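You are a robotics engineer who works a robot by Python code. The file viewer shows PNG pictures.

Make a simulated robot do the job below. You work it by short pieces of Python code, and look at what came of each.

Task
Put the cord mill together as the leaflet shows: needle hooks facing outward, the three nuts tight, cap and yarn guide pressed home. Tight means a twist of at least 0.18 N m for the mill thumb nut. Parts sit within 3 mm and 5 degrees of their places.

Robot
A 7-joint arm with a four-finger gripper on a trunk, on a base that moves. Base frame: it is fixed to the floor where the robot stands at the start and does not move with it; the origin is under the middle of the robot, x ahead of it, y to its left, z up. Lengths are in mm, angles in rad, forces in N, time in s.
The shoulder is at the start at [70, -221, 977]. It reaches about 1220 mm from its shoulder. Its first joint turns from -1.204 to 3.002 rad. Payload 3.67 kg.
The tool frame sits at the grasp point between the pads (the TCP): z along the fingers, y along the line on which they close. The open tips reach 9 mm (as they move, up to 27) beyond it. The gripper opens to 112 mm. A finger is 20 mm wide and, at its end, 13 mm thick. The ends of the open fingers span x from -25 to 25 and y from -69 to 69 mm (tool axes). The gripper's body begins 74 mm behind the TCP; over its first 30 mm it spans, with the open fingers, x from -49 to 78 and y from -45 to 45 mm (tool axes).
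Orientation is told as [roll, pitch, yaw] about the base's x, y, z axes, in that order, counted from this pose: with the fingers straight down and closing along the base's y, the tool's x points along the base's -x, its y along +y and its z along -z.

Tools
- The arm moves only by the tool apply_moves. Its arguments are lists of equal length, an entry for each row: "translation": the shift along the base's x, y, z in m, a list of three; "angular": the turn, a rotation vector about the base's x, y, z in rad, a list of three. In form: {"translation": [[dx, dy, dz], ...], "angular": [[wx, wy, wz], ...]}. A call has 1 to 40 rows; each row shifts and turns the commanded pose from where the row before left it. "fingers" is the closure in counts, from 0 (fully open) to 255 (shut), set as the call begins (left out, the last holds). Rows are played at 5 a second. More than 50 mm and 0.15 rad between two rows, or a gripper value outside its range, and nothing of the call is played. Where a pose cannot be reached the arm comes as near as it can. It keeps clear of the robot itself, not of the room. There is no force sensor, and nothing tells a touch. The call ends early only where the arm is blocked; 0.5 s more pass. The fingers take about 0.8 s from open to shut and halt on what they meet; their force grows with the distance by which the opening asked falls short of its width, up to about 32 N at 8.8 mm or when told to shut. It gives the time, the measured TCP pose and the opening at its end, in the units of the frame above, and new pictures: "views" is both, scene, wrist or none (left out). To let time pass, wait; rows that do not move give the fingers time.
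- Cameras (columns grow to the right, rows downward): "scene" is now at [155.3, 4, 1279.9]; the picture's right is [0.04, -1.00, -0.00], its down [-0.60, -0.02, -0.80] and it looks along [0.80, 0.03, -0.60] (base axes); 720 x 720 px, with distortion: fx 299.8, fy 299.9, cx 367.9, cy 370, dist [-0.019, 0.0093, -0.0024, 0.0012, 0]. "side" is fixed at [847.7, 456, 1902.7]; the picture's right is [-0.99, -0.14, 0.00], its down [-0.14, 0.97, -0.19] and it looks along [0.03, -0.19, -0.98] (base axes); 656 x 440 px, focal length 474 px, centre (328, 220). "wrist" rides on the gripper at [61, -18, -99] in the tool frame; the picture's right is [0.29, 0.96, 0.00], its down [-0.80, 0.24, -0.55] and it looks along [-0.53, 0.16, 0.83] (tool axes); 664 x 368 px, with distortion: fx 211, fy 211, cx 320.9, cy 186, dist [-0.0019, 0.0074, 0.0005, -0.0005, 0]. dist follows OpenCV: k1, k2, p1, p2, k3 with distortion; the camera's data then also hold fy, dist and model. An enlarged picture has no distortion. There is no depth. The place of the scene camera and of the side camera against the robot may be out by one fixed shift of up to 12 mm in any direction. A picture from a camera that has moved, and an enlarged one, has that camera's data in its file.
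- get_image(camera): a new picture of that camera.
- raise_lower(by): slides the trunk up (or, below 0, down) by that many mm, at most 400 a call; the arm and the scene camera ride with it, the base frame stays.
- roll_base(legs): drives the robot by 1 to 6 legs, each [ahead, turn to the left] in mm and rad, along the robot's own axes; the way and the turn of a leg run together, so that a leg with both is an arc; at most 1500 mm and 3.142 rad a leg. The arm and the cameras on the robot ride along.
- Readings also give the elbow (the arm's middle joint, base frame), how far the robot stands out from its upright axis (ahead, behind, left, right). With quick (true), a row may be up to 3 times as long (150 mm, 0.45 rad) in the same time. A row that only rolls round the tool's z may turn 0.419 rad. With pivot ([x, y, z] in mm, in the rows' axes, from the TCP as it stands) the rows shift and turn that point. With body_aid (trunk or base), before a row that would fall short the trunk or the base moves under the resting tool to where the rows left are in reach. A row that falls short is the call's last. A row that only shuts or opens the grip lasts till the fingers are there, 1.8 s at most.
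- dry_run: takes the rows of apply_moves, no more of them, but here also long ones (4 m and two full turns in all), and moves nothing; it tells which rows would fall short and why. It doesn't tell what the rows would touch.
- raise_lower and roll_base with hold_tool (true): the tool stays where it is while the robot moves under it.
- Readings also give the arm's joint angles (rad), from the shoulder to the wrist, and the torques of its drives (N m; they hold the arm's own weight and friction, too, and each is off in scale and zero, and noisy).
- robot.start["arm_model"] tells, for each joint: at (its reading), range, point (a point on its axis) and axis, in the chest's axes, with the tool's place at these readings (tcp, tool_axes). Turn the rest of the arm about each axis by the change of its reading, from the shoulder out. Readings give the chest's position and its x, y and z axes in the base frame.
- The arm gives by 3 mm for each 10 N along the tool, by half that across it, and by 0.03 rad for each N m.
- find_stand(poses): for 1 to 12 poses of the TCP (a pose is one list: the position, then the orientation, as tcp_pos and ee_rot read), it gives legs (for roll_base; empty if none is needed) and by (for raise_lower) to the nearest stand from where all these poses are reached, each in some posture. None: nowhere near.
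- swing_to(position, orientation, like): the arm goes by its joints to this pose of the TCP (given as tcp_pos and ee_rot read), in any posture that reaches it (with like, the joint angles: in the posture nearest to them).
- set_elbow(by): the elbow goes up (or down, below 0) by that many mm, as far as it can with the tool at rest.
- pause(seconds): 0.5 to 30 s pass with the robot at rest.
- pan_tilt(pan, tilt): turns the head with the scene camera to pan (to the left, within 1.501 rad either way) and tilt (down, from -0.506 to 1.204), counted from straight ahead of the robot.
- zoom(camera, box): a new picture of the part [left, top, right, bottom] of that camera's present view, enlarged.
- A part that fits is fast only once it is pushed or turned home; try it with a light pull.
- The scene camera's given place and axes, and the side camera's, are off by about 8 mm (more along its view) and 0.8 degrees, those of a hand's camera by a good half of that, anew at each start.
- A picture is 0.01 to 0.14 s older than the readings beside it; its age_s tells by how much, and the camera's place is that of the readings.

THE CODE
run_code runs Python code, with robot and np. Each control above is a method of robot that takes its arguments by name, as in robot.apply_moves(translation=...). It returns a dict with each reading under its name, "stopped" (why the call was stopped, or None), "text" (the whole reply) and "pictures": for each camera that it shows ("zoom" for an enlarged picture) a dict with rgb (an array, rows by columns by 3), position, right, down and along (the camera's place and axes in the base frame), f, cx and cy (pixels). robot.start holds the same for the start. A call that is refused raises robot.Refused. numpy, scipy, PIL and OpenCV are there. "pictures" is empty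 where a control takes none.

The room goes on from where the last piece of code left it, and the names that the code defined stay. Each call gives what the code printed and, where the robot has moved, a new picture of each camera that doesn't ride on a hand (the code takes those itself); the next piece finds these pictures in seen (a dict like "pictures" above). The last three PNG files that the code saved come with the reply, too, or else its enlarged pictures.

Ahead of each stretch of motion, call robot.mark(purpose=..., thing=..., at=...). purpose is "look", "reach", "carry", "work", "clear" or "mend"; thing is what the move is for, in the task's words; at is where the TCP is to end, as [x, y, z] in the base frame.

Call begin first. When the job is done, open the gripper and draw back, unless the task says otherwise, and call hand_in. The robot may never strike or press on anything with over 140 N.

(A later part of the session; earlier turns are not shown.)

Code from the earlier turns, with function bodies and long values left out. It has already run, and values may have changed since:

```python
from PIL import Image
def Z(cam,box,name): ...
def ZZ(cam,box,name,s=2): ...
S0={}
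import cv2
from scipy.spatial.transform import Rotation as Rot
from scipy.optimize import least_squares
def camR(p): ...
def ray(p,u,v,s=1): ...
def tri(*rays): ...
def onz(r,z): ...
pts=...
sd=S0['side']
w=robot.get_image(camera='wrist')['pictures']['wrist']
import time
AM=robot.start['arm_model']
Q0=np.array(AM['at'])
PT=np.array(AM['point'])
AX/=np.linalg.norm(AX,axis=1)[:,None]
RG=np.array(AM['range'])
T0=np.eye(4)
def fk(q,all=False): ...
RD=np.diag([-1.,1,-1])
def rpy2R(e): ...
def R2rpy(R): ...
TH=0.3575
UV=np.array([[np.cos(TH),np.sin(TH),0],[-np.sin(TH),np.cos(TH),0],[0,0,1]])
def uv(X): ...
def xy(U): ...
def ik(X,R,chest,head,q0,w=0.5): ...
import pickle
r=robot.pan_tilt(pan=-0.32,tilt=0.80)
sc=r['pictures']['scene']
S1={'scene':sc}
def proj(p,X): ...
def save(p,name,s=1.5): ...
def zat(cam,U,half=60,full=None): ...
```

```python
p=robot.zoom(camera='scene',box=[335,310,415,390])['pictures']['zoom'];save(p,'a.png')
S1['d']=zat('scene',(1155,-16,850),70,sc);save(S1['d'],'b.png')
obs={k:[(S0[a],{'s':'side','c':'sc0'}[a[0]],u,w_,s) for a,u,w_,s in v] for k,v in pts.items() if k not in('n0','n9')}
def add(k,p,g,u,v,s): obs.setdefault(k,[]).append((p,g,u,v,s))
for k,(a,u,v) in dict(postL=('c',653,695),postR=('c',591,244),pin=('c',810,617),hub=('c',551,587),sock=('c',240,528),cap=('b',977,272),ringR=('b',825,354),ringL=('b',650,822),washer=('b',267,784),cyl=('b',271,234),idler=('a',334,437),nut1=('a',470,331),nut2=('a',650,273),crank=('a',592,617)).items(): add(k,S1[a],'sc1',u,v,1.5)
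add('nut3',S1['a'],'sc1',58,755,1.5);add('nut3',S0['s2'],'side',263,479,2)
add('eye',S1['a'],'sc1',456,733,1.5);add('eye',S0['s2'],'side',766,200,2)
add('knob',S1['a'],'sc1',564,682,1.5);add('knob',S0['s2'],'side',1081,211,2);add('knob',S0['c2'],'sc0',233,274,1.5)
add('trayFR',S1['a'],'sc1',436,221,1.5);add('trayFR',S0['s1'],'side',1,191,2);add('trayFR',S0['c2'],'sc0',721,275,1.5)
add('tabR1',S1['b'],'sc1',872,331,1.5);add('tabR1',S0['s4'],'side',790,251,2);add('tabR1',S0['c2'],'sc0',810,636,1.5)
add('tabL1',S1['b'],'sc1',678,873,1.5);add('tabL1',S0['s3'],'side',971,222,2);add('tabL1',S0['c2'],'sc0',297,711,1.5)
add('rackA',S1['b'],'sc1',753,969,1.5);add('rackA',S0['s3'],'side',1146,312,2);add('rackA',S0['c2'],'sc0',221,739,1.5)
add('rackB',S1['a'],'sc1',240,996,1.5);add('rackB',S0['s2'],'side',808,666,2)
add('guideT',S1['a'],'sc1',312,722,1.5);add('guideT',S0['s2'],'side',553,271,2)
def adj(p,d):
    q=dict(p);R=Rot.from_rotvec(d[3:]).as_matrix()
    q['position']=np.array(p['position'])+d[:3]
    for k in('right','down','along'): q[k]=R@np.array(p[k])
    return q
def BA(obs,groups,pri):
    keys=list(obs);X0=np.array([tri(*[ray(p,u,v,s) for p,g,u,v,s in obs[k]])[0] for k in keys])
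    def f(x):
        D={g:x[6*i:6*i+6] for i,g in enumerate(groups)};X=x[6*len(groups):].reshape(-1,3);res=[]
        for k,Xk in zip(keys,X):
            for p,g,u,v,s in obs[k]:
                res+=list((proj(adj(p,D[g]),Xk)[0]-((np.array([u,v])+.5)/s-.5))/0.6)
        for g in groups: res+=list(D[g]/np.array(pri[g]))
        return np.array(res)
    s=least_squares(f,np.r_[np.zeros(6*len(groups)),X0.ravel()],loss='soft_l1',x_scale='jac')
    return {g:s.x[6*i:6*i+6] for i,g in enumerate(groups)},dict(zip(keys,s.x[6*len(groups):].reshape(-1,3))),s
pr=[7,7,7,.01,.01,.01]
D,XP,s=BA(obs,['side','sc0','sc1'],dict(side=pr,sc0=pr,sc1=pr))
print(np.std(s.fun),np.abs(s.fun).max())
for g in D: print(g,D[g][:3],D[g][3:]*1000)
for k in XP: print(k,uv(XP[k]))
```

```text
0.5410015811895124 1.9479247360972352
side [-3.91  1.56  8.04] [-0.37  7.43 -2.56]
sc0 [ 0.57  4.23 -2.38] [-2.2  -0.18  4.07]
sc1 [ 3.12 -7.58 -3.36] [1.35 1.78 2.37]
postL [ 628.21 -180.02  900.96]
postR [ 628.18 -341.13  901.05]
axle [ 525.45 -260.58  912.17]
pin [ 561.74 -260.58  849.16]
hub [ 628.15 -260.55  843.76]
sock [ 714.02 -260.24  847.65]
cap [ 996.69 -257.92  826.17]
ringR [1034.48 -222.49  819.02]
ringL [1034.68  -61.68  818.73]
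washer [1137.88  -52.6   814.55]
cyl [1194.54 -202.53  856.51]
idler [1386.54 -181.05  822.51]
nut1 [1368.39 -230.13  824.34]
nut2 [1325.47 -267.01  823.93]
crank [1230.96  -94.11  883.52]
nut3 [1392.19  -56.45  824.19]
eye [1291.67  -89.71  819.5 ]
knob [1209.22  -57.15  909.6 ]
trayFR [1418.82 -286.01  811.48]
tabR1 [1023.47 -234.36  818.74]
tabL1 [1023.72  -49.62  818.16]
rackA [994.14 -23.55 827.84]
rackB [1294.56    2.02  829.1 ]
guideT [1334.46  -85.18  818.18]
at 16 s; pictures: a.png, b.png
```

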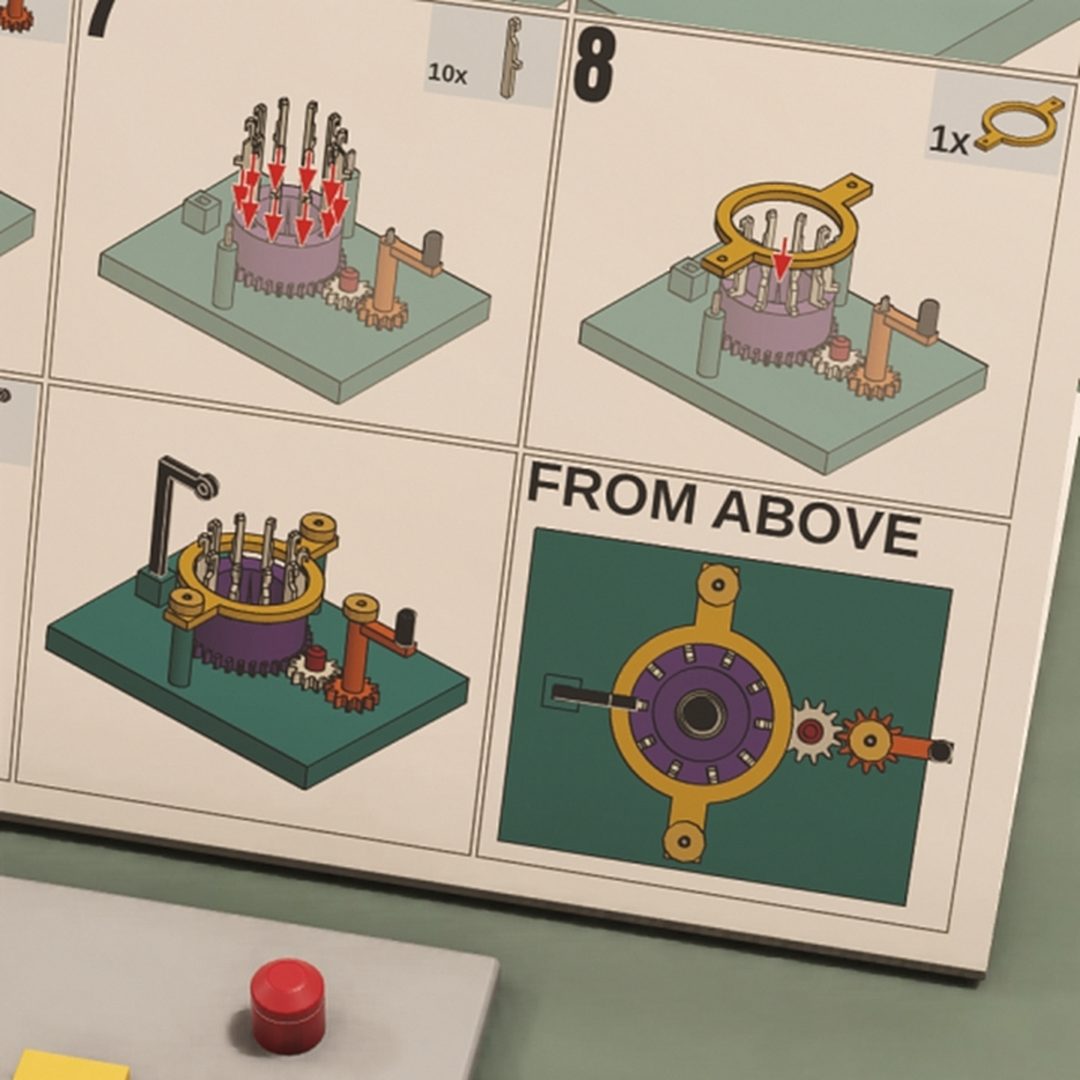

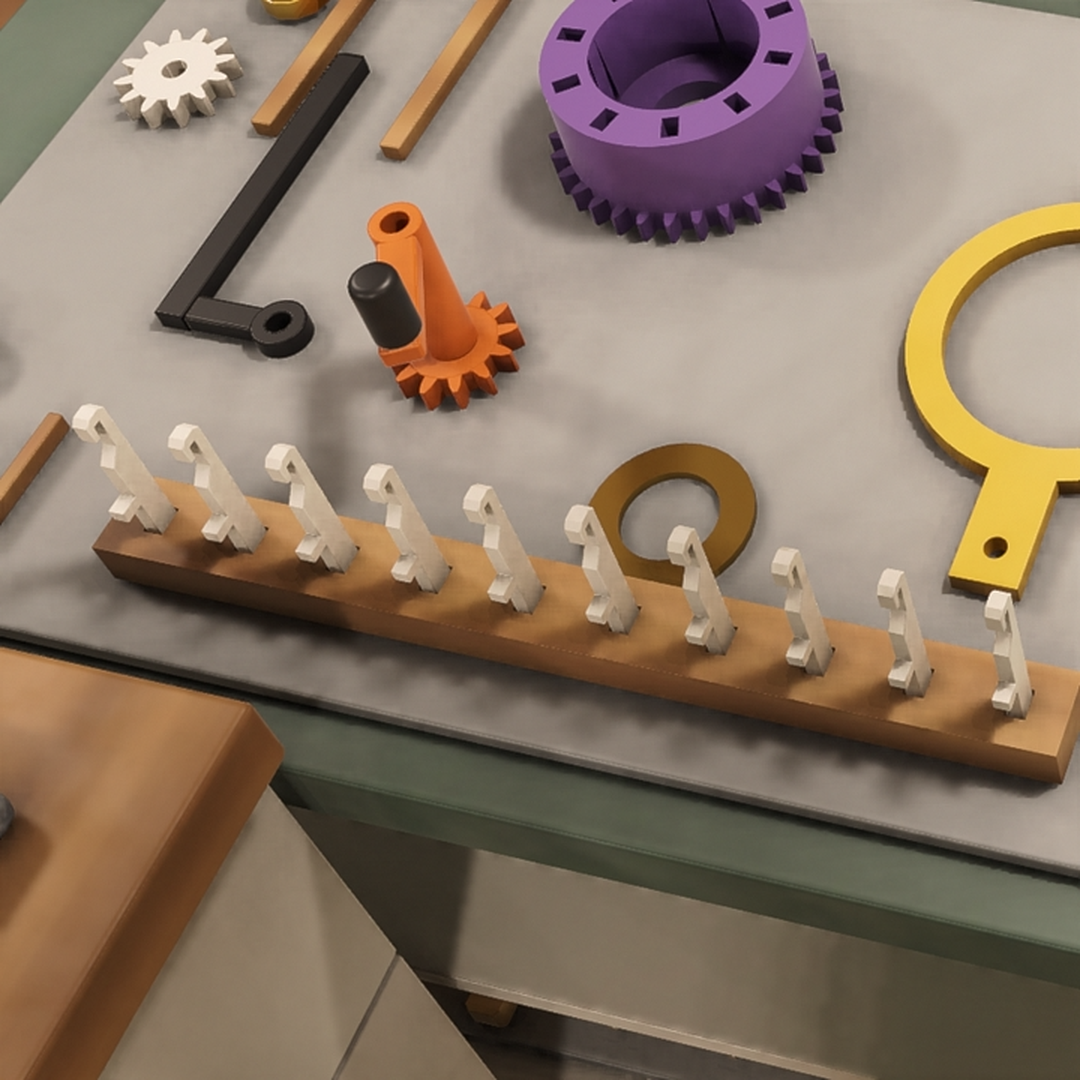

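```python
def Rz(a): return Rot.from_euler('z',a).as_matrix()
def Rt(psi): return Rz(np.radians(psi)-np.pi)@RD   # tool axes in the table frame; psi = heading of tool +x
def meas(r): return uv(r['tcp_pos']),UV@rpy2R(r['ee_rot'])
def psi_of(R): return np.degrees(np.arctan2(R[1,0],R[0,0]))
class St: pass
G=St();G.p,G.R=meas(r);G.psi=psi_of(G.R);G.r=r;G.log=[]
def show(r=None):
    r=r or G.r;p,R=meas(r)
    print('t',r['time_s'],'tcp',p,'err',p-G.p,'rot err mrad',Rot.from_matrix(R@G.R.T).as_rotvec()*1000,'w',r['grip_width'],'q',np.array(r['joint angles']),'stop',r['stopped'])
def play(P,Rs,fingers=None,quiet=False,dry=False):
    tr=[];an=[];p0,R0=G.p,G.R
    for p,R in zip(P,Rs):
        tr.append((xy(p-p0)/1000).tolist());an.append(xy(Rot.from_matrix(R@R0.T).as_rotvec()).tolist());p0,R0=p,R
    if dry: return robot.dry_run(translation=tr[:40],angular=an[:40])
    for i in range(0,len(tr),40):
        kw={} if fingers is None or i else dict(fingers=int(round(fingers)))
        r=robot.apply_moves(translation=tr[i:i+40],angular=an[i:i+40],**kw)
        j=min(i+40,len(tr))-1;G.p,G.R=np.array(P[j]),np.array(Rs[j]);G.r=r;G.log.append((G.p,G.R,r))
        extra=[l for l in r['text'].split('\n') if l.split(':')[0] not in ('time_s','tcp_pos','ee_rot','grip_width','joint angles','joint torques','elbow','trunk travel left (down, up)','robot x, y, heading','stands out','chest position','chest axes','head pan, tilt')]
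        if extra: print('NOTE',extra)
        if r['stopped']: print('STOPPED',r['stopped']);show();raise RuntimeError('stopped')
    if not quiet: show()
    return r
def path(wps,v=45,w=0.14,vend=8,vstart=12,acc=14,rnd=25):
    # wps: list of (pos, psi) ; corners rounded; speeds in mm a row
    P=np.array([np.r_[G.p,G.psi]]+[np.r_[p,ps] for p,ps in wps]);k=v/np.degrees(w);P[:,3]*=k
    nrm=lambda d:np.maximum(np.linalg.norm(d[...,:3],axis=-1),np.abs(d[...,3]))
    Q=[P[0]]
    for i in range(1,len(P)-1):
        a,b=P[i-1]-P[i],P[i+1]-P[i];la,lb=nrm(a),nrm(b)
        if la<1e-6 or lb<1e-6: continue
        A=P[i]+a/la*min(rnd,la/2);B=P[i]+b/lb*min(rnd,lb/2)
        Q+=[(1-t)**2*A+2*t*(1-t)*P[i]+t*t*B for t in np.linspace(0,1,12)]
    Q=np.array(Q+[P[-1]]);s=np.r_[0,np.cumsum(nrm(np.diff(Q,axis=0)))];L=s[-1]
    if L<1e-6: return Q[-1:,:3],Q[-1:,3]/k
    ss=np.linspace(0,L,400);sp=np.minimum(v,np.minimum(np.sqrt(vstart**2+2*acc*ss),np.sqrt(vend**2+2*acc*(L-ss))))
    t=np.r_[0,np.cumsum(np.diff(ss)/sp[1:])];n=max(1,int(np.ceil(t[-1])))
    si=np.interp(np.linspace(0,t[-1],n+1)[1:],t,ss);O=np.array([np.interp(si,s,Q[:,j]) for j in range(4)]).T
    return O[:,:3],O[:,3]/k
G.tilt=np.eye(3)
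def go(*wps,fingers=None,quiet=False,dry=False,hold=0,**kw):
    P,ps=path(list(wps),**kw);P=list(P)+[P[-1]]*hold;ps=list(ps)+[ps[-1]]*hold
    r=play(P,[G.tilt@Rt(a) for a in ps],fingers,quiet,dry)
    if not dry: G.psi=ps[-1]
    return r
def mark(pu,th,U): robot.mark(purpose=pu,thing=th,at=[float(round(x,1)) for x in xy(U)])
print(G.p,G.psi)
print(go(((1138,-53,960),90),dry=True)['text'])
mark('reach','washer',(1138,-53,838))
go(((1138,-53,1040),90),((1138,-53,960),90),fingers=95,rnd=60)
def wz(box):
    return robot.zoom(camera='wrist',box=list(box))['pictures']['zoom']
w=robot.get_image(camera='wrist')['pictures']['wrist'];save(w,'a.png',2)
print(G.r['text'])
```

```text
[1224.27  133.64 1236.7 ] 120.49833297566401
every row is in reach
NOTE ["joints allow a turn about the tool's z of: [4.712, -1.92]"]
t 18.9 tcp [1140.39  -50.34  960.9 ] err [2.39 2.66 0.9 ] rot err mrad [ 1.  -2.   0.3] w 70.4 q [ 1.96  0.42  1.23  2.08  1.81  1.25 -1.05] stop None
time_s: 18.9
tcp_pos: [1085.9, 351.9, 960.9]
ee_rot: [0.002, 0.001, -1.213]
grip_width: 70.4
joint angles: [1.962, 0.422, 1.227, 2.08, 1.808, 1.251, -1.052]
joint torques: [44.37, 1.42, 22.19, -3.06, -0.1, -0.12, 0.27]
elbow: [764.2, 21.0, 1324.8]
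joints allow a turn about the tool's z of: [4.712, -1.92]
trunk travel left (down, up): [-600.0, 240.0]
robot x, y, heading: [609.3, 665.8, -0.678]
stands out: [633.0, 280.0, 300.0, 487.0]
chest position: [609.5, 665.7, 1150.1]
chest axes: [[0.778, -0.6283, -0.0003], [0.6283, 0.778, 0.0002], [0.0001, -0.0003, 1.0]]
head pan, tilt: [-0.319, 0.798]
at 19 s; pictures: scene, side, a.png
```

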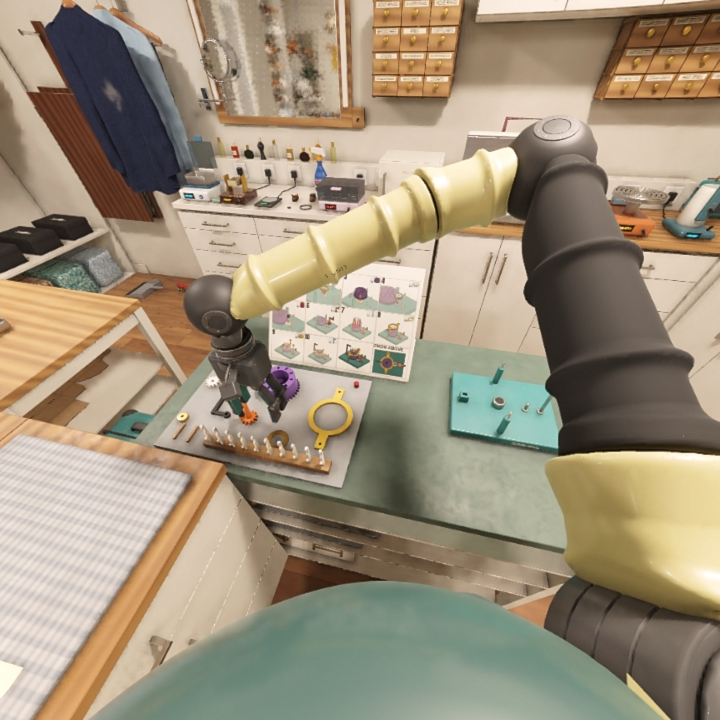

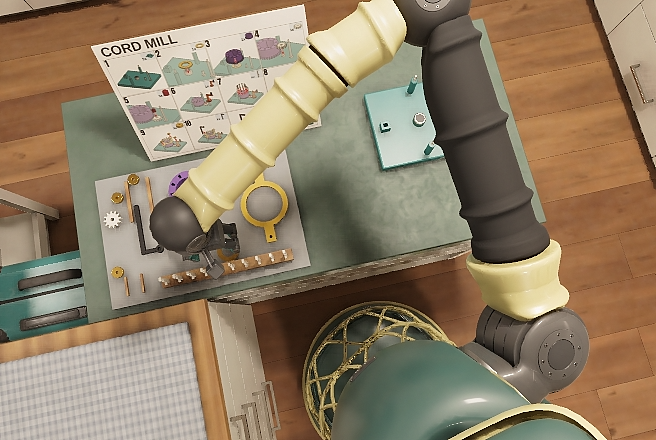

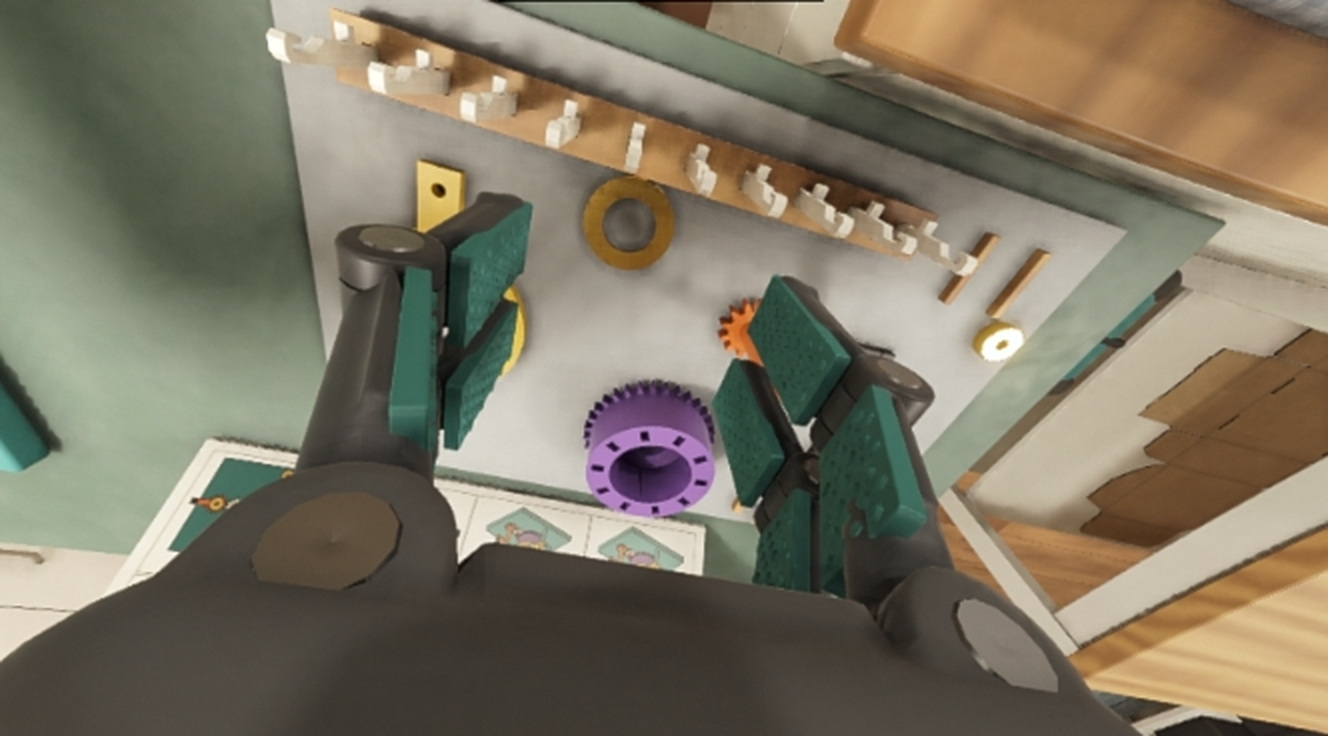

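```python
def mosaic(boxes=None,z=3,region=(0,0,664,368)):
    # undistorted enlarged wrist picture, put together from zooms
    bw,bh=int(round(664/z)),int(round(368/z));l,t,rr,b=region
    nx=max(1,int(np.ceil((rr-l-4)/(bw-4))));ny=max(1,int(np.ceil((b-t-4)/(bh-4))))
    xs=np.linspace(l,max(l,rr-bw),nx);ys=np.linspace(t,max(t,b-bh),ny)
    T=[]
    for y in ys:
        for x in xs:
            x0=int(min(max(x,0),664-bw));y0=int(min(max(y,0),368-bh));T.append(wz((x0,y0,x0+bw,y0+bh)))
    f=T[0]['f'];cx=max(t_['cx'] for t_ in T);cy=max(t_['cy'] for t_ in T)
    Wd=int(cx-min(t_['cx'] for t_ in T))+664;Ht=int(cy-min(t_['cy'] for t_ in T))+368
    acc=np.zeros((Ht,Wd,3),np.float32);wt=np.zeros((Ht,Wd),np.float32)
    yy,xx=np.mgrid[:368,:664];win=(np.minimum(np.minimum(xx+1,664-xx),np.minimum(yy+1,368-yy)).clip(0,12)/12).astype(np.float32)
    for t_ in T:
        k=f/t_['f'];M=np.array([[k,0,cx-k*t_['cx']],[0,k,cy-k*t_['cy']]])
        a=cv2.warpAffine(win,M,(Wd,Ht));acc+=cv2.warpAffine(t_['rgb'].astype(np.float32),M,(Wd,Ht),flags=cv2.INTER_CUBIC,borderMode=cv2.BORDER_REPLICATE)*a[...,None];wt+=a
    p={k:T[0][k] for k in('position','right','down','along')};p.update(f=f,cx=cx,cy=cy,rgb=(acc/np.maximum(wt,1e-6)[...,None]).clip(0,255).astype(np.uint8))
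    p['tool']=meas(G.r);p['cmd']=(G.p.copy(),G.R.copy());p['w']=G.r['grip_width']
    return p
t0=time.time();M1=mosaic(z=4,region=(120,0,620,270));print(time.time()-t0,M1['rgb'].shape,M1['f'],M1['cx'],M1['cy'])
def crop(p,box,name,s=1):
    im=Image.fromarray(p['rgb']).crop(box);im.resize((int(im.width*s),int(im.height*s)),Image.LANCZOS).save(name)
crop(M1,(0,0,1100,1070),'a.png');crop(M1,(900,0,2000,1070),'b.png')
H1=zat('scene',(1138,-53,920),60);save(H1,'c.png')
p,R=meas(G.r);print(R.T@(uv(M1['position'])-p));print((R.T@UV@camR(M1).T).T.round(4).tolist())
```

```text
17.268782138824463 (1081, 1994, 3) 849.3 804.2 746.3
[  61.26  -18.04 -100.38]
[[0.2873, 0.9578, 0.0011], [-0.7978, 0.2398, -0.5531], [-0.5301, 0.1581, 0.8331]]
at 19 s; pictures: a.png, b.png, c.png
```

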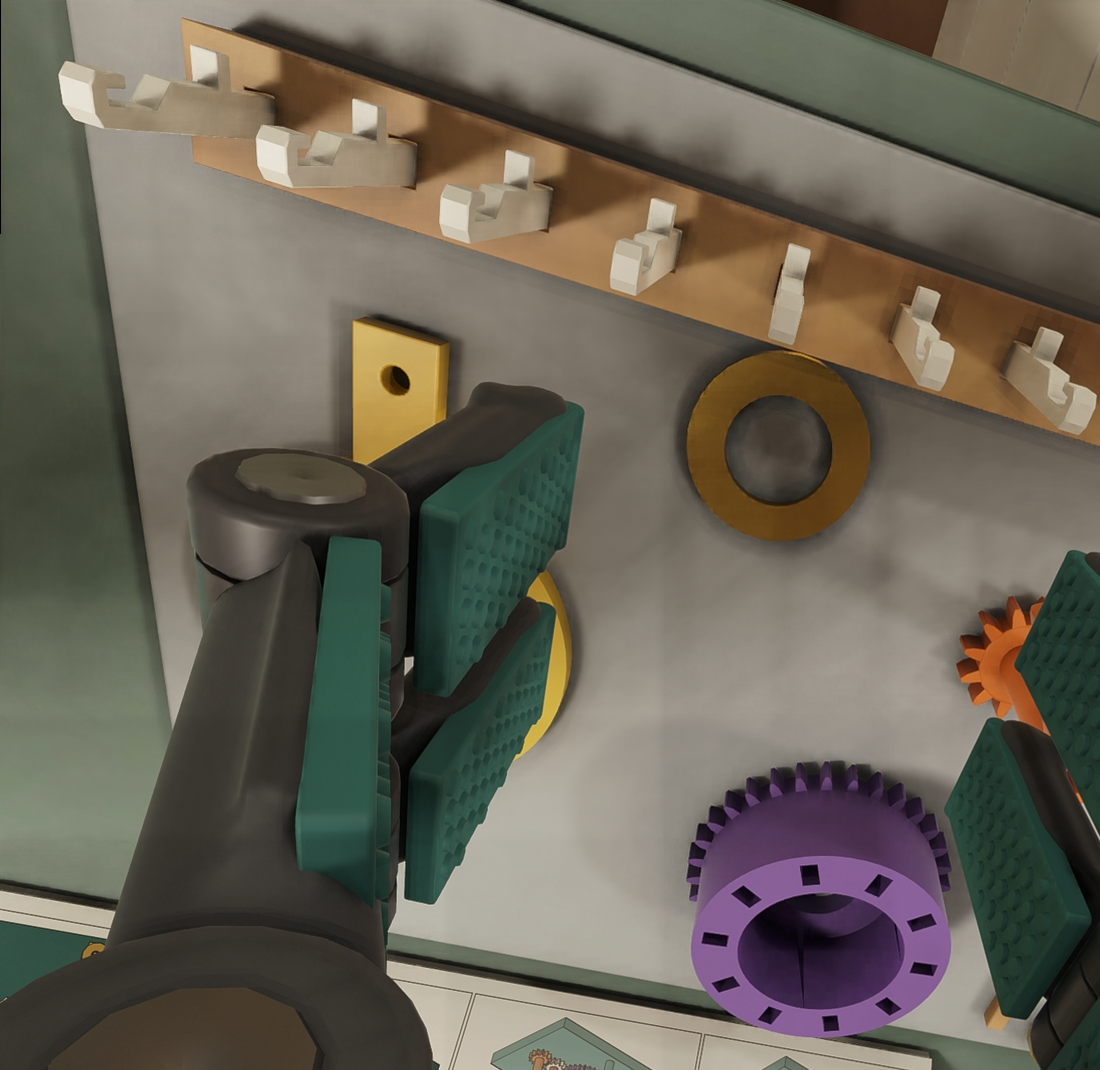

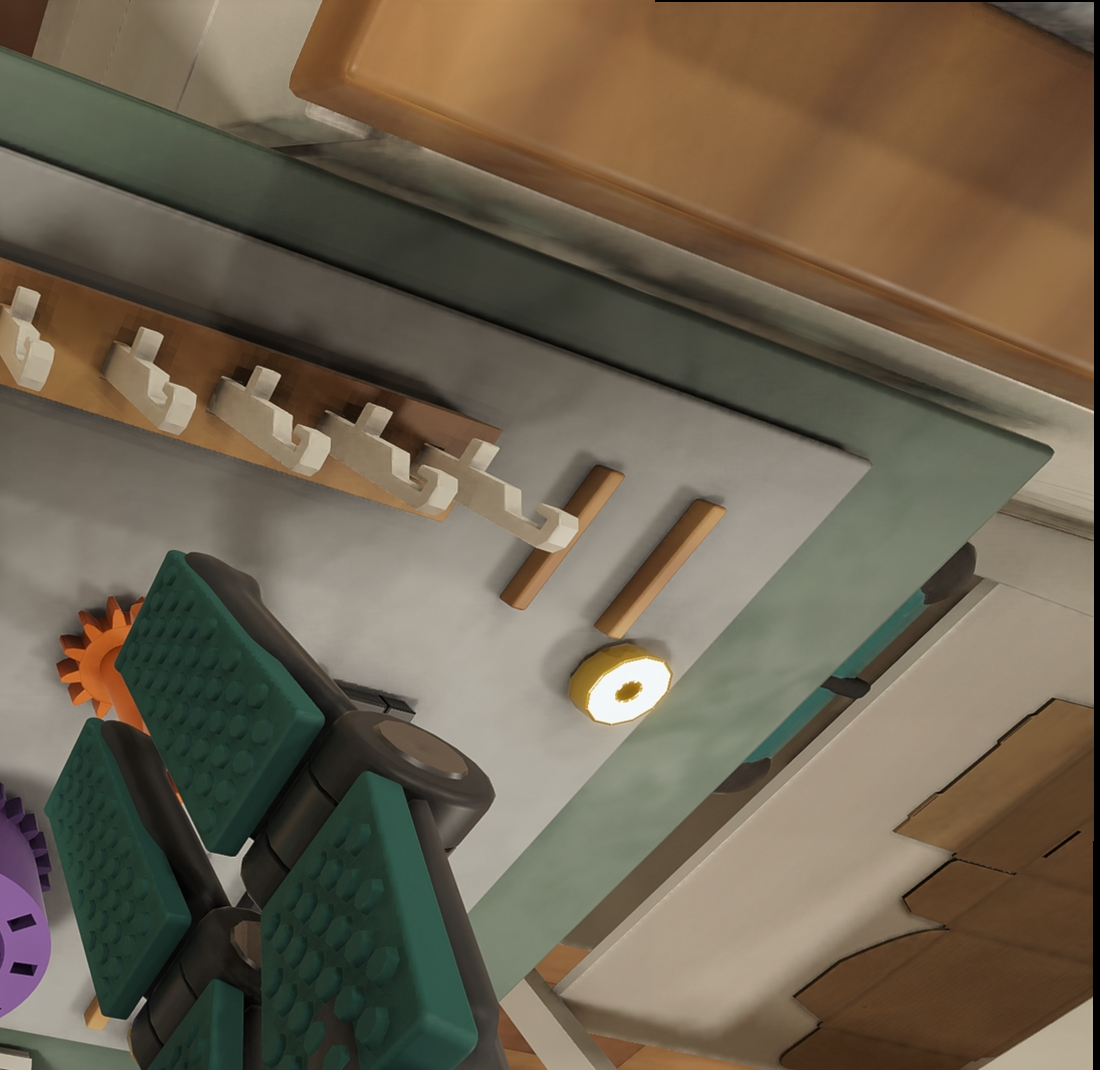

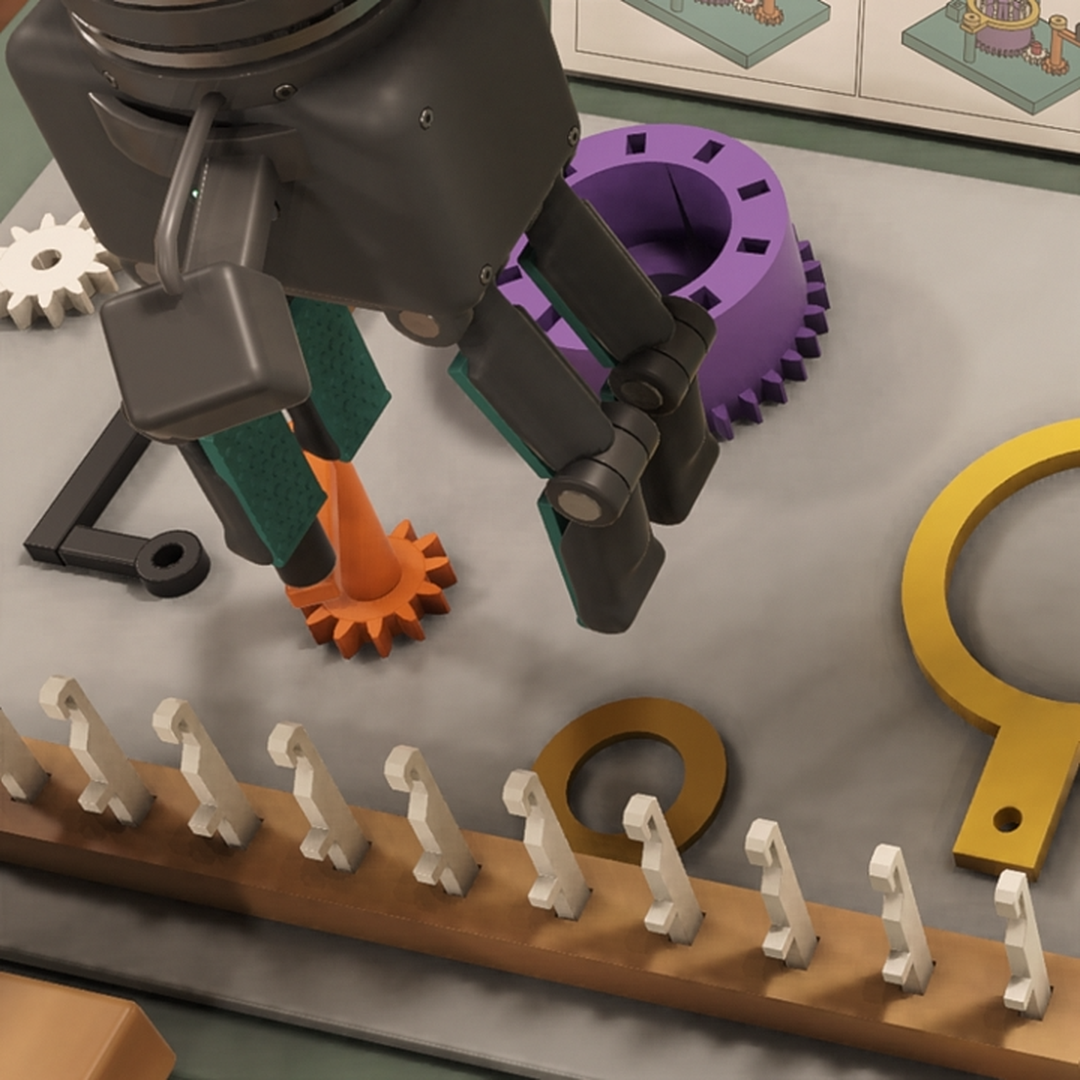

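```python
XU={k:uv(v) for k,v in XP.items()}
def K_(p): return np.array([[p['f'],0,p['cx']],[0,p['f'],p['cy']],[0,0,1.]])
def pnp(p,X,px,R0,t0,pri=None):
    # returns camera axes (rows) and position in the frame of X
    X=np.array(X,float);px=np.array(px,float)
    def f(x):
        R=R0@Rot.from_rotvec(x[3:]).as_matrix().T;c=(X-t0-x[:3])@R.T
        e=(np.c_[p['cx']+p['f']*c[:,0]/c[:,2],p['cy']+p['f']*c[:,1]/c[:,2]]-px).ravel()
        return e if pri is None else np.r_[e,x/np.array(pri)]
    s=least_squares(f,np.zeros(6),x_scale=[1,1,1,.005,.005,.005]);x=s.x
    return R0@Rot.from_rotvec(x[3:]).as_matrix().T,t0+x[:3],s.fun,x
RC0=Rot.from_matrix(np.array([[0.2873,0.9578,0.0],[-0.7978,0.2393,-0.5534],[-0.5301,0.159,0.833]])).as_matrix();TC0=np.array([61,-18,-99.])
h=35.2
Xf=[(25,-h,20),(5,-h,20),(-5,-h,20),(-25,-h,20),(25,h,20),(5,h,20),(-5,h,20),(-25,h,20)]
pf=[(584,407),(567,545),(556,608),(546,707),(1070,552),(1014,665),(988,719),(945,808)]
R,t,e,x=pnp(M1,Xf,pf,RC0,TC0);print('fingers',t,x[3:]*1000,e)
ks=['ringL','tabL1','washer','cyl','nut3','rackA','rackB'];px=[(395,380),(354,319),(779,449),(820,951),(1528,690),(194,162),(1401,430)]
Rw=camR(M1)@UV.T;tw=uv(M1['position'])
R,t,e,x=pnp(M1,[XU[k] for k in ks],px,Rw,tw);print('scene',t,tw,x[3:]*1000,e)
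crop(M1,(400,340,1300,920),'a.png',1.5)
```

```text
fingers [ 61.91 -10.83 -96.93] [ 24.4  -41.35  15.22] [-0.9   0.77 -0.93  0.05  2.66 -3.3  -0.36  2.66  0.78 -0.62 -0.48  2.    0.38 -1.26 -1.21 -0.23]
scene [1124.71   13.51 1061.33] [1122.13   10.81 1061.3 ] [-12.59  -9.8  -11.1 ] [ 0.05 -0.19 -1.65 -0.39 -0.7   1.84  0.86 -0.6   0.02 -0.1   1.21 -0.4   0.2  -0.13]
at 19 s; pictures: a.png
```

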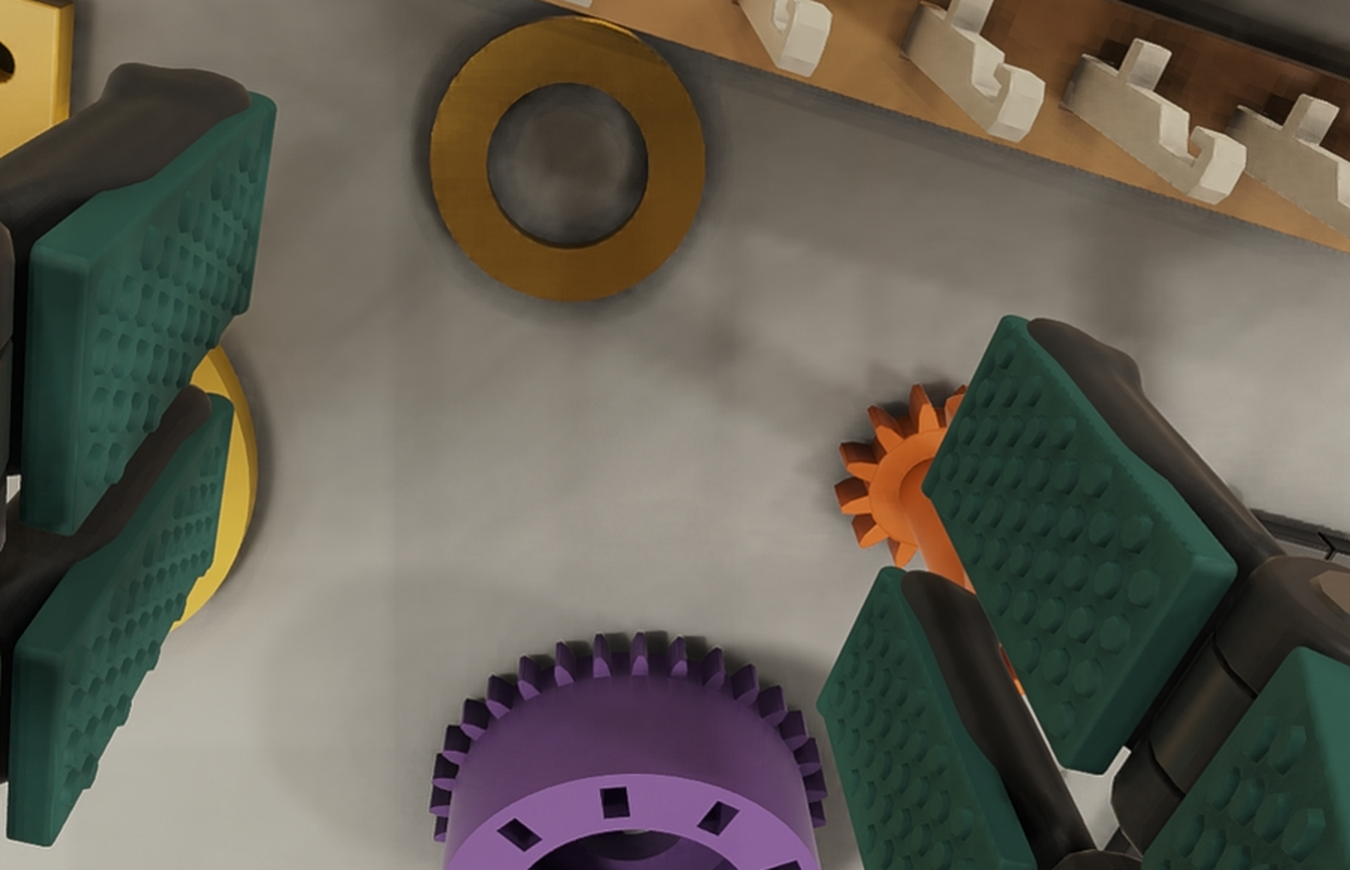

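```python
def tocam(p):  # camera record in the table frame
    q={k:p[k] for k in p if k not in('position','right','down','along')}
    q['R']=Rot.from_matrix(camR(p)@UV.T).as_matrix();q['t']=uv(p['position']);return q
def pj(c,X):
    X=np.atleast_2d(np.array(X,float));k=(X-c['t'])@c['R'].T
    return np.c_[c['cx']+c['f']*k[:,0]/k[:,2],c['cy']+c['f']*k[:,1]/k[:,2]]
def rayc(c,u,v):
    d=c['R'].T@np.array([(u-c['cx'])/c['f'],(v-c['cy'])/c['f'],1]);return c['t'],d/np.linalg.norm(d)
def onzc(c,px,z):
    px=np.atleast_2d(np.array(px,float));d=np.c_[(px[:,0]-c['cx'])/c['f'],(px[:,1]-c['cy'])/c['f'],np.ones(len(px))]@c['R']
    return c['t']+d*((z-c['t'][2])/d[:,2])[:,None]
def dc(c,d):
    q=dict(c);q['t']=c['t']+d[:3];q['R']=c['R']@Rot.from_rotvec(d[3:]).as_matrix().T;return q
for n,p in dict(a=S1['a'],d=S1['d'],H1=H1).items():
    c=tocam(p);print(n,c['t'],Rot.from_matrix(c['R'].T@tocam(S1['a'])['R']).as_rotvec()*1000,c['f'],c['cx'],c['cy'])
# views: name -> dict(kind, R, t); observations: (view, intrinsics, point, u, v, sigma)
VW={};OB=[]
def intr(p): return (p['f'],p['cx'],p['cy'])
def addview(n,p,kind):
    if kind=='wrist': VW[n]=dict(kind=kind,t=p['tool'][0],R=p['tool'][1],w=p['w'])
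    else: c=tocam(p);VW[n]=dict(kind=kind,t=c['t'],R=c['R'])
def ob(n,p,k,u,v,s=1,sig=.7,off=(0,0)): OB.append((n,intr(p),k,(u+.5)/s-.5+off[0],(v+.5)/s-.5+off[1],sig))
addview('side',S0['s1'],'fix');addview('sc0',S0['c1'],'fix');addview('sc1',S1['a'],'fix');addview('H1',S1['a'],'head');addview('M1',M1,'wrist')
for k in obs:
    for p,g,u,v,s in obs[k]: ob(g,p,k,u,v,s,.5)
for k,q in zip(ks,px): ob('M1',M1,k,*q,1,1.0)
for k,q in dict(washer=(631,782),ringL=(1007,819),tabL1=(1036,870),eye=(167,556),idler=(46,259)).items(): ob('H1',H1,k,*q,1.5)
FO=[]  # pad tip corners: (view,intr,width view,x,side,u,v,sigma)
for (X,q) in zip(Xf,pf): FO.append(('M1',intr(M1),'M1',X[0],np.sign(X[1]),q[0],q[1],2.5))
FO.append(('H1',intr(H1),'M1',25,1,277/1.5,567/1.5,1.0));FO.append(('H1',intr(H1),'M1',25,-1,580/1.5,626/1.5,1.0))
w0=S0['w'];VW['w0']=dict(kind='wrist',t=np.zeros(3),R=np.eye(3),w=112.)
for X,q in zip(Xf,[(428,190),(428,270),(426,305),(428,352),(858,315),(822,372),(803,398),(776,441)]):
    o,d=ray(w0,*q,2);d=camR(w0)@d;FO.append(('w0',(211,0,0),'w0',X[0],np.sign(X[1]),211*d[0]/d[2],211*d[1]/d[2],1.0))
LEVEL=[['ringR','ringL','tabR1','tabL1'],['nut1','nut2','nut3'],['postL','postR'],['rackA','rackB']]
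def tipz(w,a):
    L=a[0];y1=56-np.sqrt(L*L-(L-18)**2);return 27-L+np.sqrt(L*L-(w/2-y1)**2)
def solve(verbose=True):
    global SOL,XU,TC,RC,CAM,FP
    vs=list(VW);keys=sorted({o[2] for o in OB});ki={k:i for i,k in enumerate(keys)};nv=len(vs)
    def cams(x):
        TC=TC0+x[:3];RC=RC0@Rot.from_rotvec(x[3:6]).as_matrix().T;C={};TL={}
        for i,n in enumerate(vs):
            V=VW[n];d=x[10+6*i:16+6*i]
            if V['kind']=='wrist':
                R=Rot.from_rotvec(d[3:]).as_matrix()@V['R'];t=V['t']+d[:3];TL[n]=(t,R);C[n]=dict(t=t+R@TC,R=RC@R.T)
            elif V['kind']=='head': C[n]=dc(C['sc1'],d)
            else: C[n]=dc(V,d)
        return TC,RC,C,TL
    _,_,C,_=cams(np.zeros(10+6*nv))
    X0=np.array([XU[k] if k in XU else tri(*[rayc(dict(C[o[0]],f=o[1][0],cx=o[1][1],cy=o[1][2]),o[3],o[4]) for o in OB if o[2]==k])[0] for k in keys])
    A=np.array([[*o[1],o[3],o[4],o[5]] for o in OB]);iv=[vs.index(o[0]) for o in OB];ip=[ki[o[2]] for o in OB]
    PR=dict(fix=[8,8,8,.012,.012,.012],head=[.7,.7,.7,.0015,.0015,.0015],wrist=[.4,.4,.4,.001,.001,.001])
    pv=np.r_[[3,3,3,.006,.006,.006,15,.5,.5,.3],np.concatenate([PR[VW[n]['kind']] for n in vs])]
    def f(x):
        TC,RC,C,TL=cams(x);X=x[10+6*nv:].reshape(-1,3)
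        Rs=np.array([C[n]['R'] for n in vs])[iv];ts=np.array([C[n]['t'] for n in vs])[iv];k=np.einsum('nij,nj->ni',Rs,X[ip]-ts)
        res=[((A[:,1:3]+A[:,:1]*k[:,:2]/k[:,2:]-A[:,3:5])/A[:,5:6]).ravel()]
        for n,I,wn,fx,sd_,u,v,sg in FO:
            t,R=TL[wn];w=VW[wn]['w'];fx=fx+(np.sign(fx)*(x[7] if abs(fx)>10 else x[8]))
            P=t+R@np.array([fx,sd_*(w/2+x[9]),tipz(w,[60+x[6]])]);res.append((pj(dict(C[n],f=I[0],cx=I[1],cy=I[2]),P)[0]-(u,v))/sg)
        for g in LEVEL:
            z=X[[ki[k] for k in g],2];res.append((z-z.mean())/.15)
        res.append(x[:10+6*nv]/pv);return np.concatenate(res)
    s=least_squares(f,np.r_[np.zeros(10+6*nv),X0.ravel()],loss='soft_l1',x_scale='jac');x=s.x
    TC,RC,CAM,TL=cams(x);XU.update(dict(zip(keys,x[10+6*nv:].reshape(-1,3))));SOL=s;FP=[60+x[6]];G.TL=TL
    sd=np.sqrt(np.diag(np.linalg.pinv(s.jac.T@s.jac)))
    e=np.abs(s.fun[:2*len(OB)].reshape(-1,2)).max(1)
    print('rms',np.std(s.fun).round(2),'bad',[(OB[i][0],OB[i][2],e[i].round(1)) for i in np.where(e>2.5)[0]])
    print('TC',TC,'+-',sd[:3],'rot',x[3:6]*1000,'+-',sd[3:6]*1000,'finger',x[6:10],sd[6:10])
    if verbose:
        for i,n in enumerate(vs): print(n,x[10+6*i:13+6*i],x[13+6*i:16+6*i]*1000)
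    return sd[10+6*nv:].reshape(-1,3),keys
sd_,keys=solve()
for k,s_ in zip(keys,sd_): print(k,XU[k],s_)
print([(w,round(tipz(w,FP),1)) for w in (0,10,26,52,70,90,112)])
```

```text
a [ 849.45  273.33 1436.9 ] [0. 0. 0.] 1769.1 1144.9 226.8
d [ 849.45  273.33 1436.9 ] [0. 0. 0.] 1517.1 906.8 -9.7
H1 [ 849.51  273.2  1436.9 ] [ 0.16  0.06 -0.17] 1775.2 956.4 107.7
rms 0.82 bad [('sc1', 'rackA', np.float64(2.6)), ('H1', 'washer', np.float64(3.7))]
TC [ 57.74 -14.6  -95.65] +- [0.53 0.48 0.86] rot [-1.89 -7.24  7.06] +- [2.95 3.65 2.71] finger [-2.25 -0.34  0.17  0.33] [5.66 0.25 0.19 0.32]
side [ 0.08 -4.2   2.62] [ 3.32 11.1   1.55]
sc0 [ 4.51 -5.52 -3.5 ] [-0.71  5.26  7.86]
sc1 [  1.52 -15.38  -7.57] [3.26 5.66 6.31]
H1 [ 0.3  -0.07 -0.3 ] [ 0.1  -0.11 -0.59]
M1 [-0.01  0.04  0.02] [-0.07 -0.15 -0.21]
w0 [ 0. -0. -0.] [-0. -0.  0.]
axle [ 526.81 -267.78  909.21] [3.72 2.56 1.67]
cap [ 997.11 -263.16  821.22] [1.22 1.88 1.56]
crank [1230.7   -98.64  877.69] [1.01 1.07 1.34]
cyl [1194.6  -207.07  850.77] [0.96 1.52 1.46]
eye [1291.07  -93.86  813.61] [1.34 1.14 1.7 ]
guideT [1333.8   -89.23  811.99] [1.57 1.18 1.76]
hub [ 629.09 -267.26  840.41] [3.14 2.36 1.73]
idler [1386.29 -184.85  815.85] [1.9  1.6  1.72]
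knob [1208.93  -61.82  903.95] [0.9  0.93 1.19]
nut1 [1368.4  -233.99  817.64] [1.82 1.81 1.66]
nut2 [1325.56 -270.9   817.61] [1.65 1.96 1.66]
nut3 [1391.44  -60.33  817.63] [1.86 1.15 1.65]
pin [ 562.77 -267.56  846.11] [3.53 2.48 1.8 ]
postL [ 629.07 -186.9   897.63] [3.06 2.04 1.54]
postR [ 629.67 -347.82  897.59] [3.17 2.74 1.55]
rackA [993.37 -29.04 823.55] [1.01 0.94 1.54]
rackB [1293.49   -2.23  823.53] [1.34 0.93 1.55]
ringL [1034.29  -66.97  813.81] [0.84 0.97 1.55]
ringR [1034.74 -227.67  813.78] [1.04 1.67 1.56]
sock [ 714.87 -266.61  843.93] [2.63 2.22 1.63]
tabL1 [1023.19  -54.9   813.61] [0.9  0.96 1.55]
tabR1 [1023.73 -239.5   813.73] [1.09 1.74 1.56]
trayFR [1418.95 -289.6   804.52] [2.19 2.16 1.83]
washer [1137.25  -57.44  809.24] [0.71 0.93 1.63]
[(0, np.float64(25.2)), (10, np.float64(26.3)), (26, np.float64(27.0)), (52, np.float64(25.8)), (70, np.float64(23.1)), (90, np.float64(18.0)), (112, np.float64(9.0))]
at 19 s; pictures: none, as the robot has not moved
```

```python
OFF=np.array([2.4,2.7,0.9])
go((np.array([1137.3,-57.4,850])-OFF,90),v=35)
M2=mosaic(z=4,region=(150,20,480,200));save(M2,'a.png',1)
H2=zat('scene',(1138,-57,850),60);save(H2,'b.png')
```

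```text
NOTE ["joints allow a turn about the tool's z of: [4.014, -1.92]"]
t 20.4 tcp [1137.9   -60.41  848.4 ] err [ 3.   -0.31 -0.7 ] rot err mrad [ 1.  -2.   0.3] w 70.4 q [ 1.84  0.4   1.11  2.06  1.63  1.15 -1.01] stop None
at 20 s; pictures: scene, side, a.png, b.png
```

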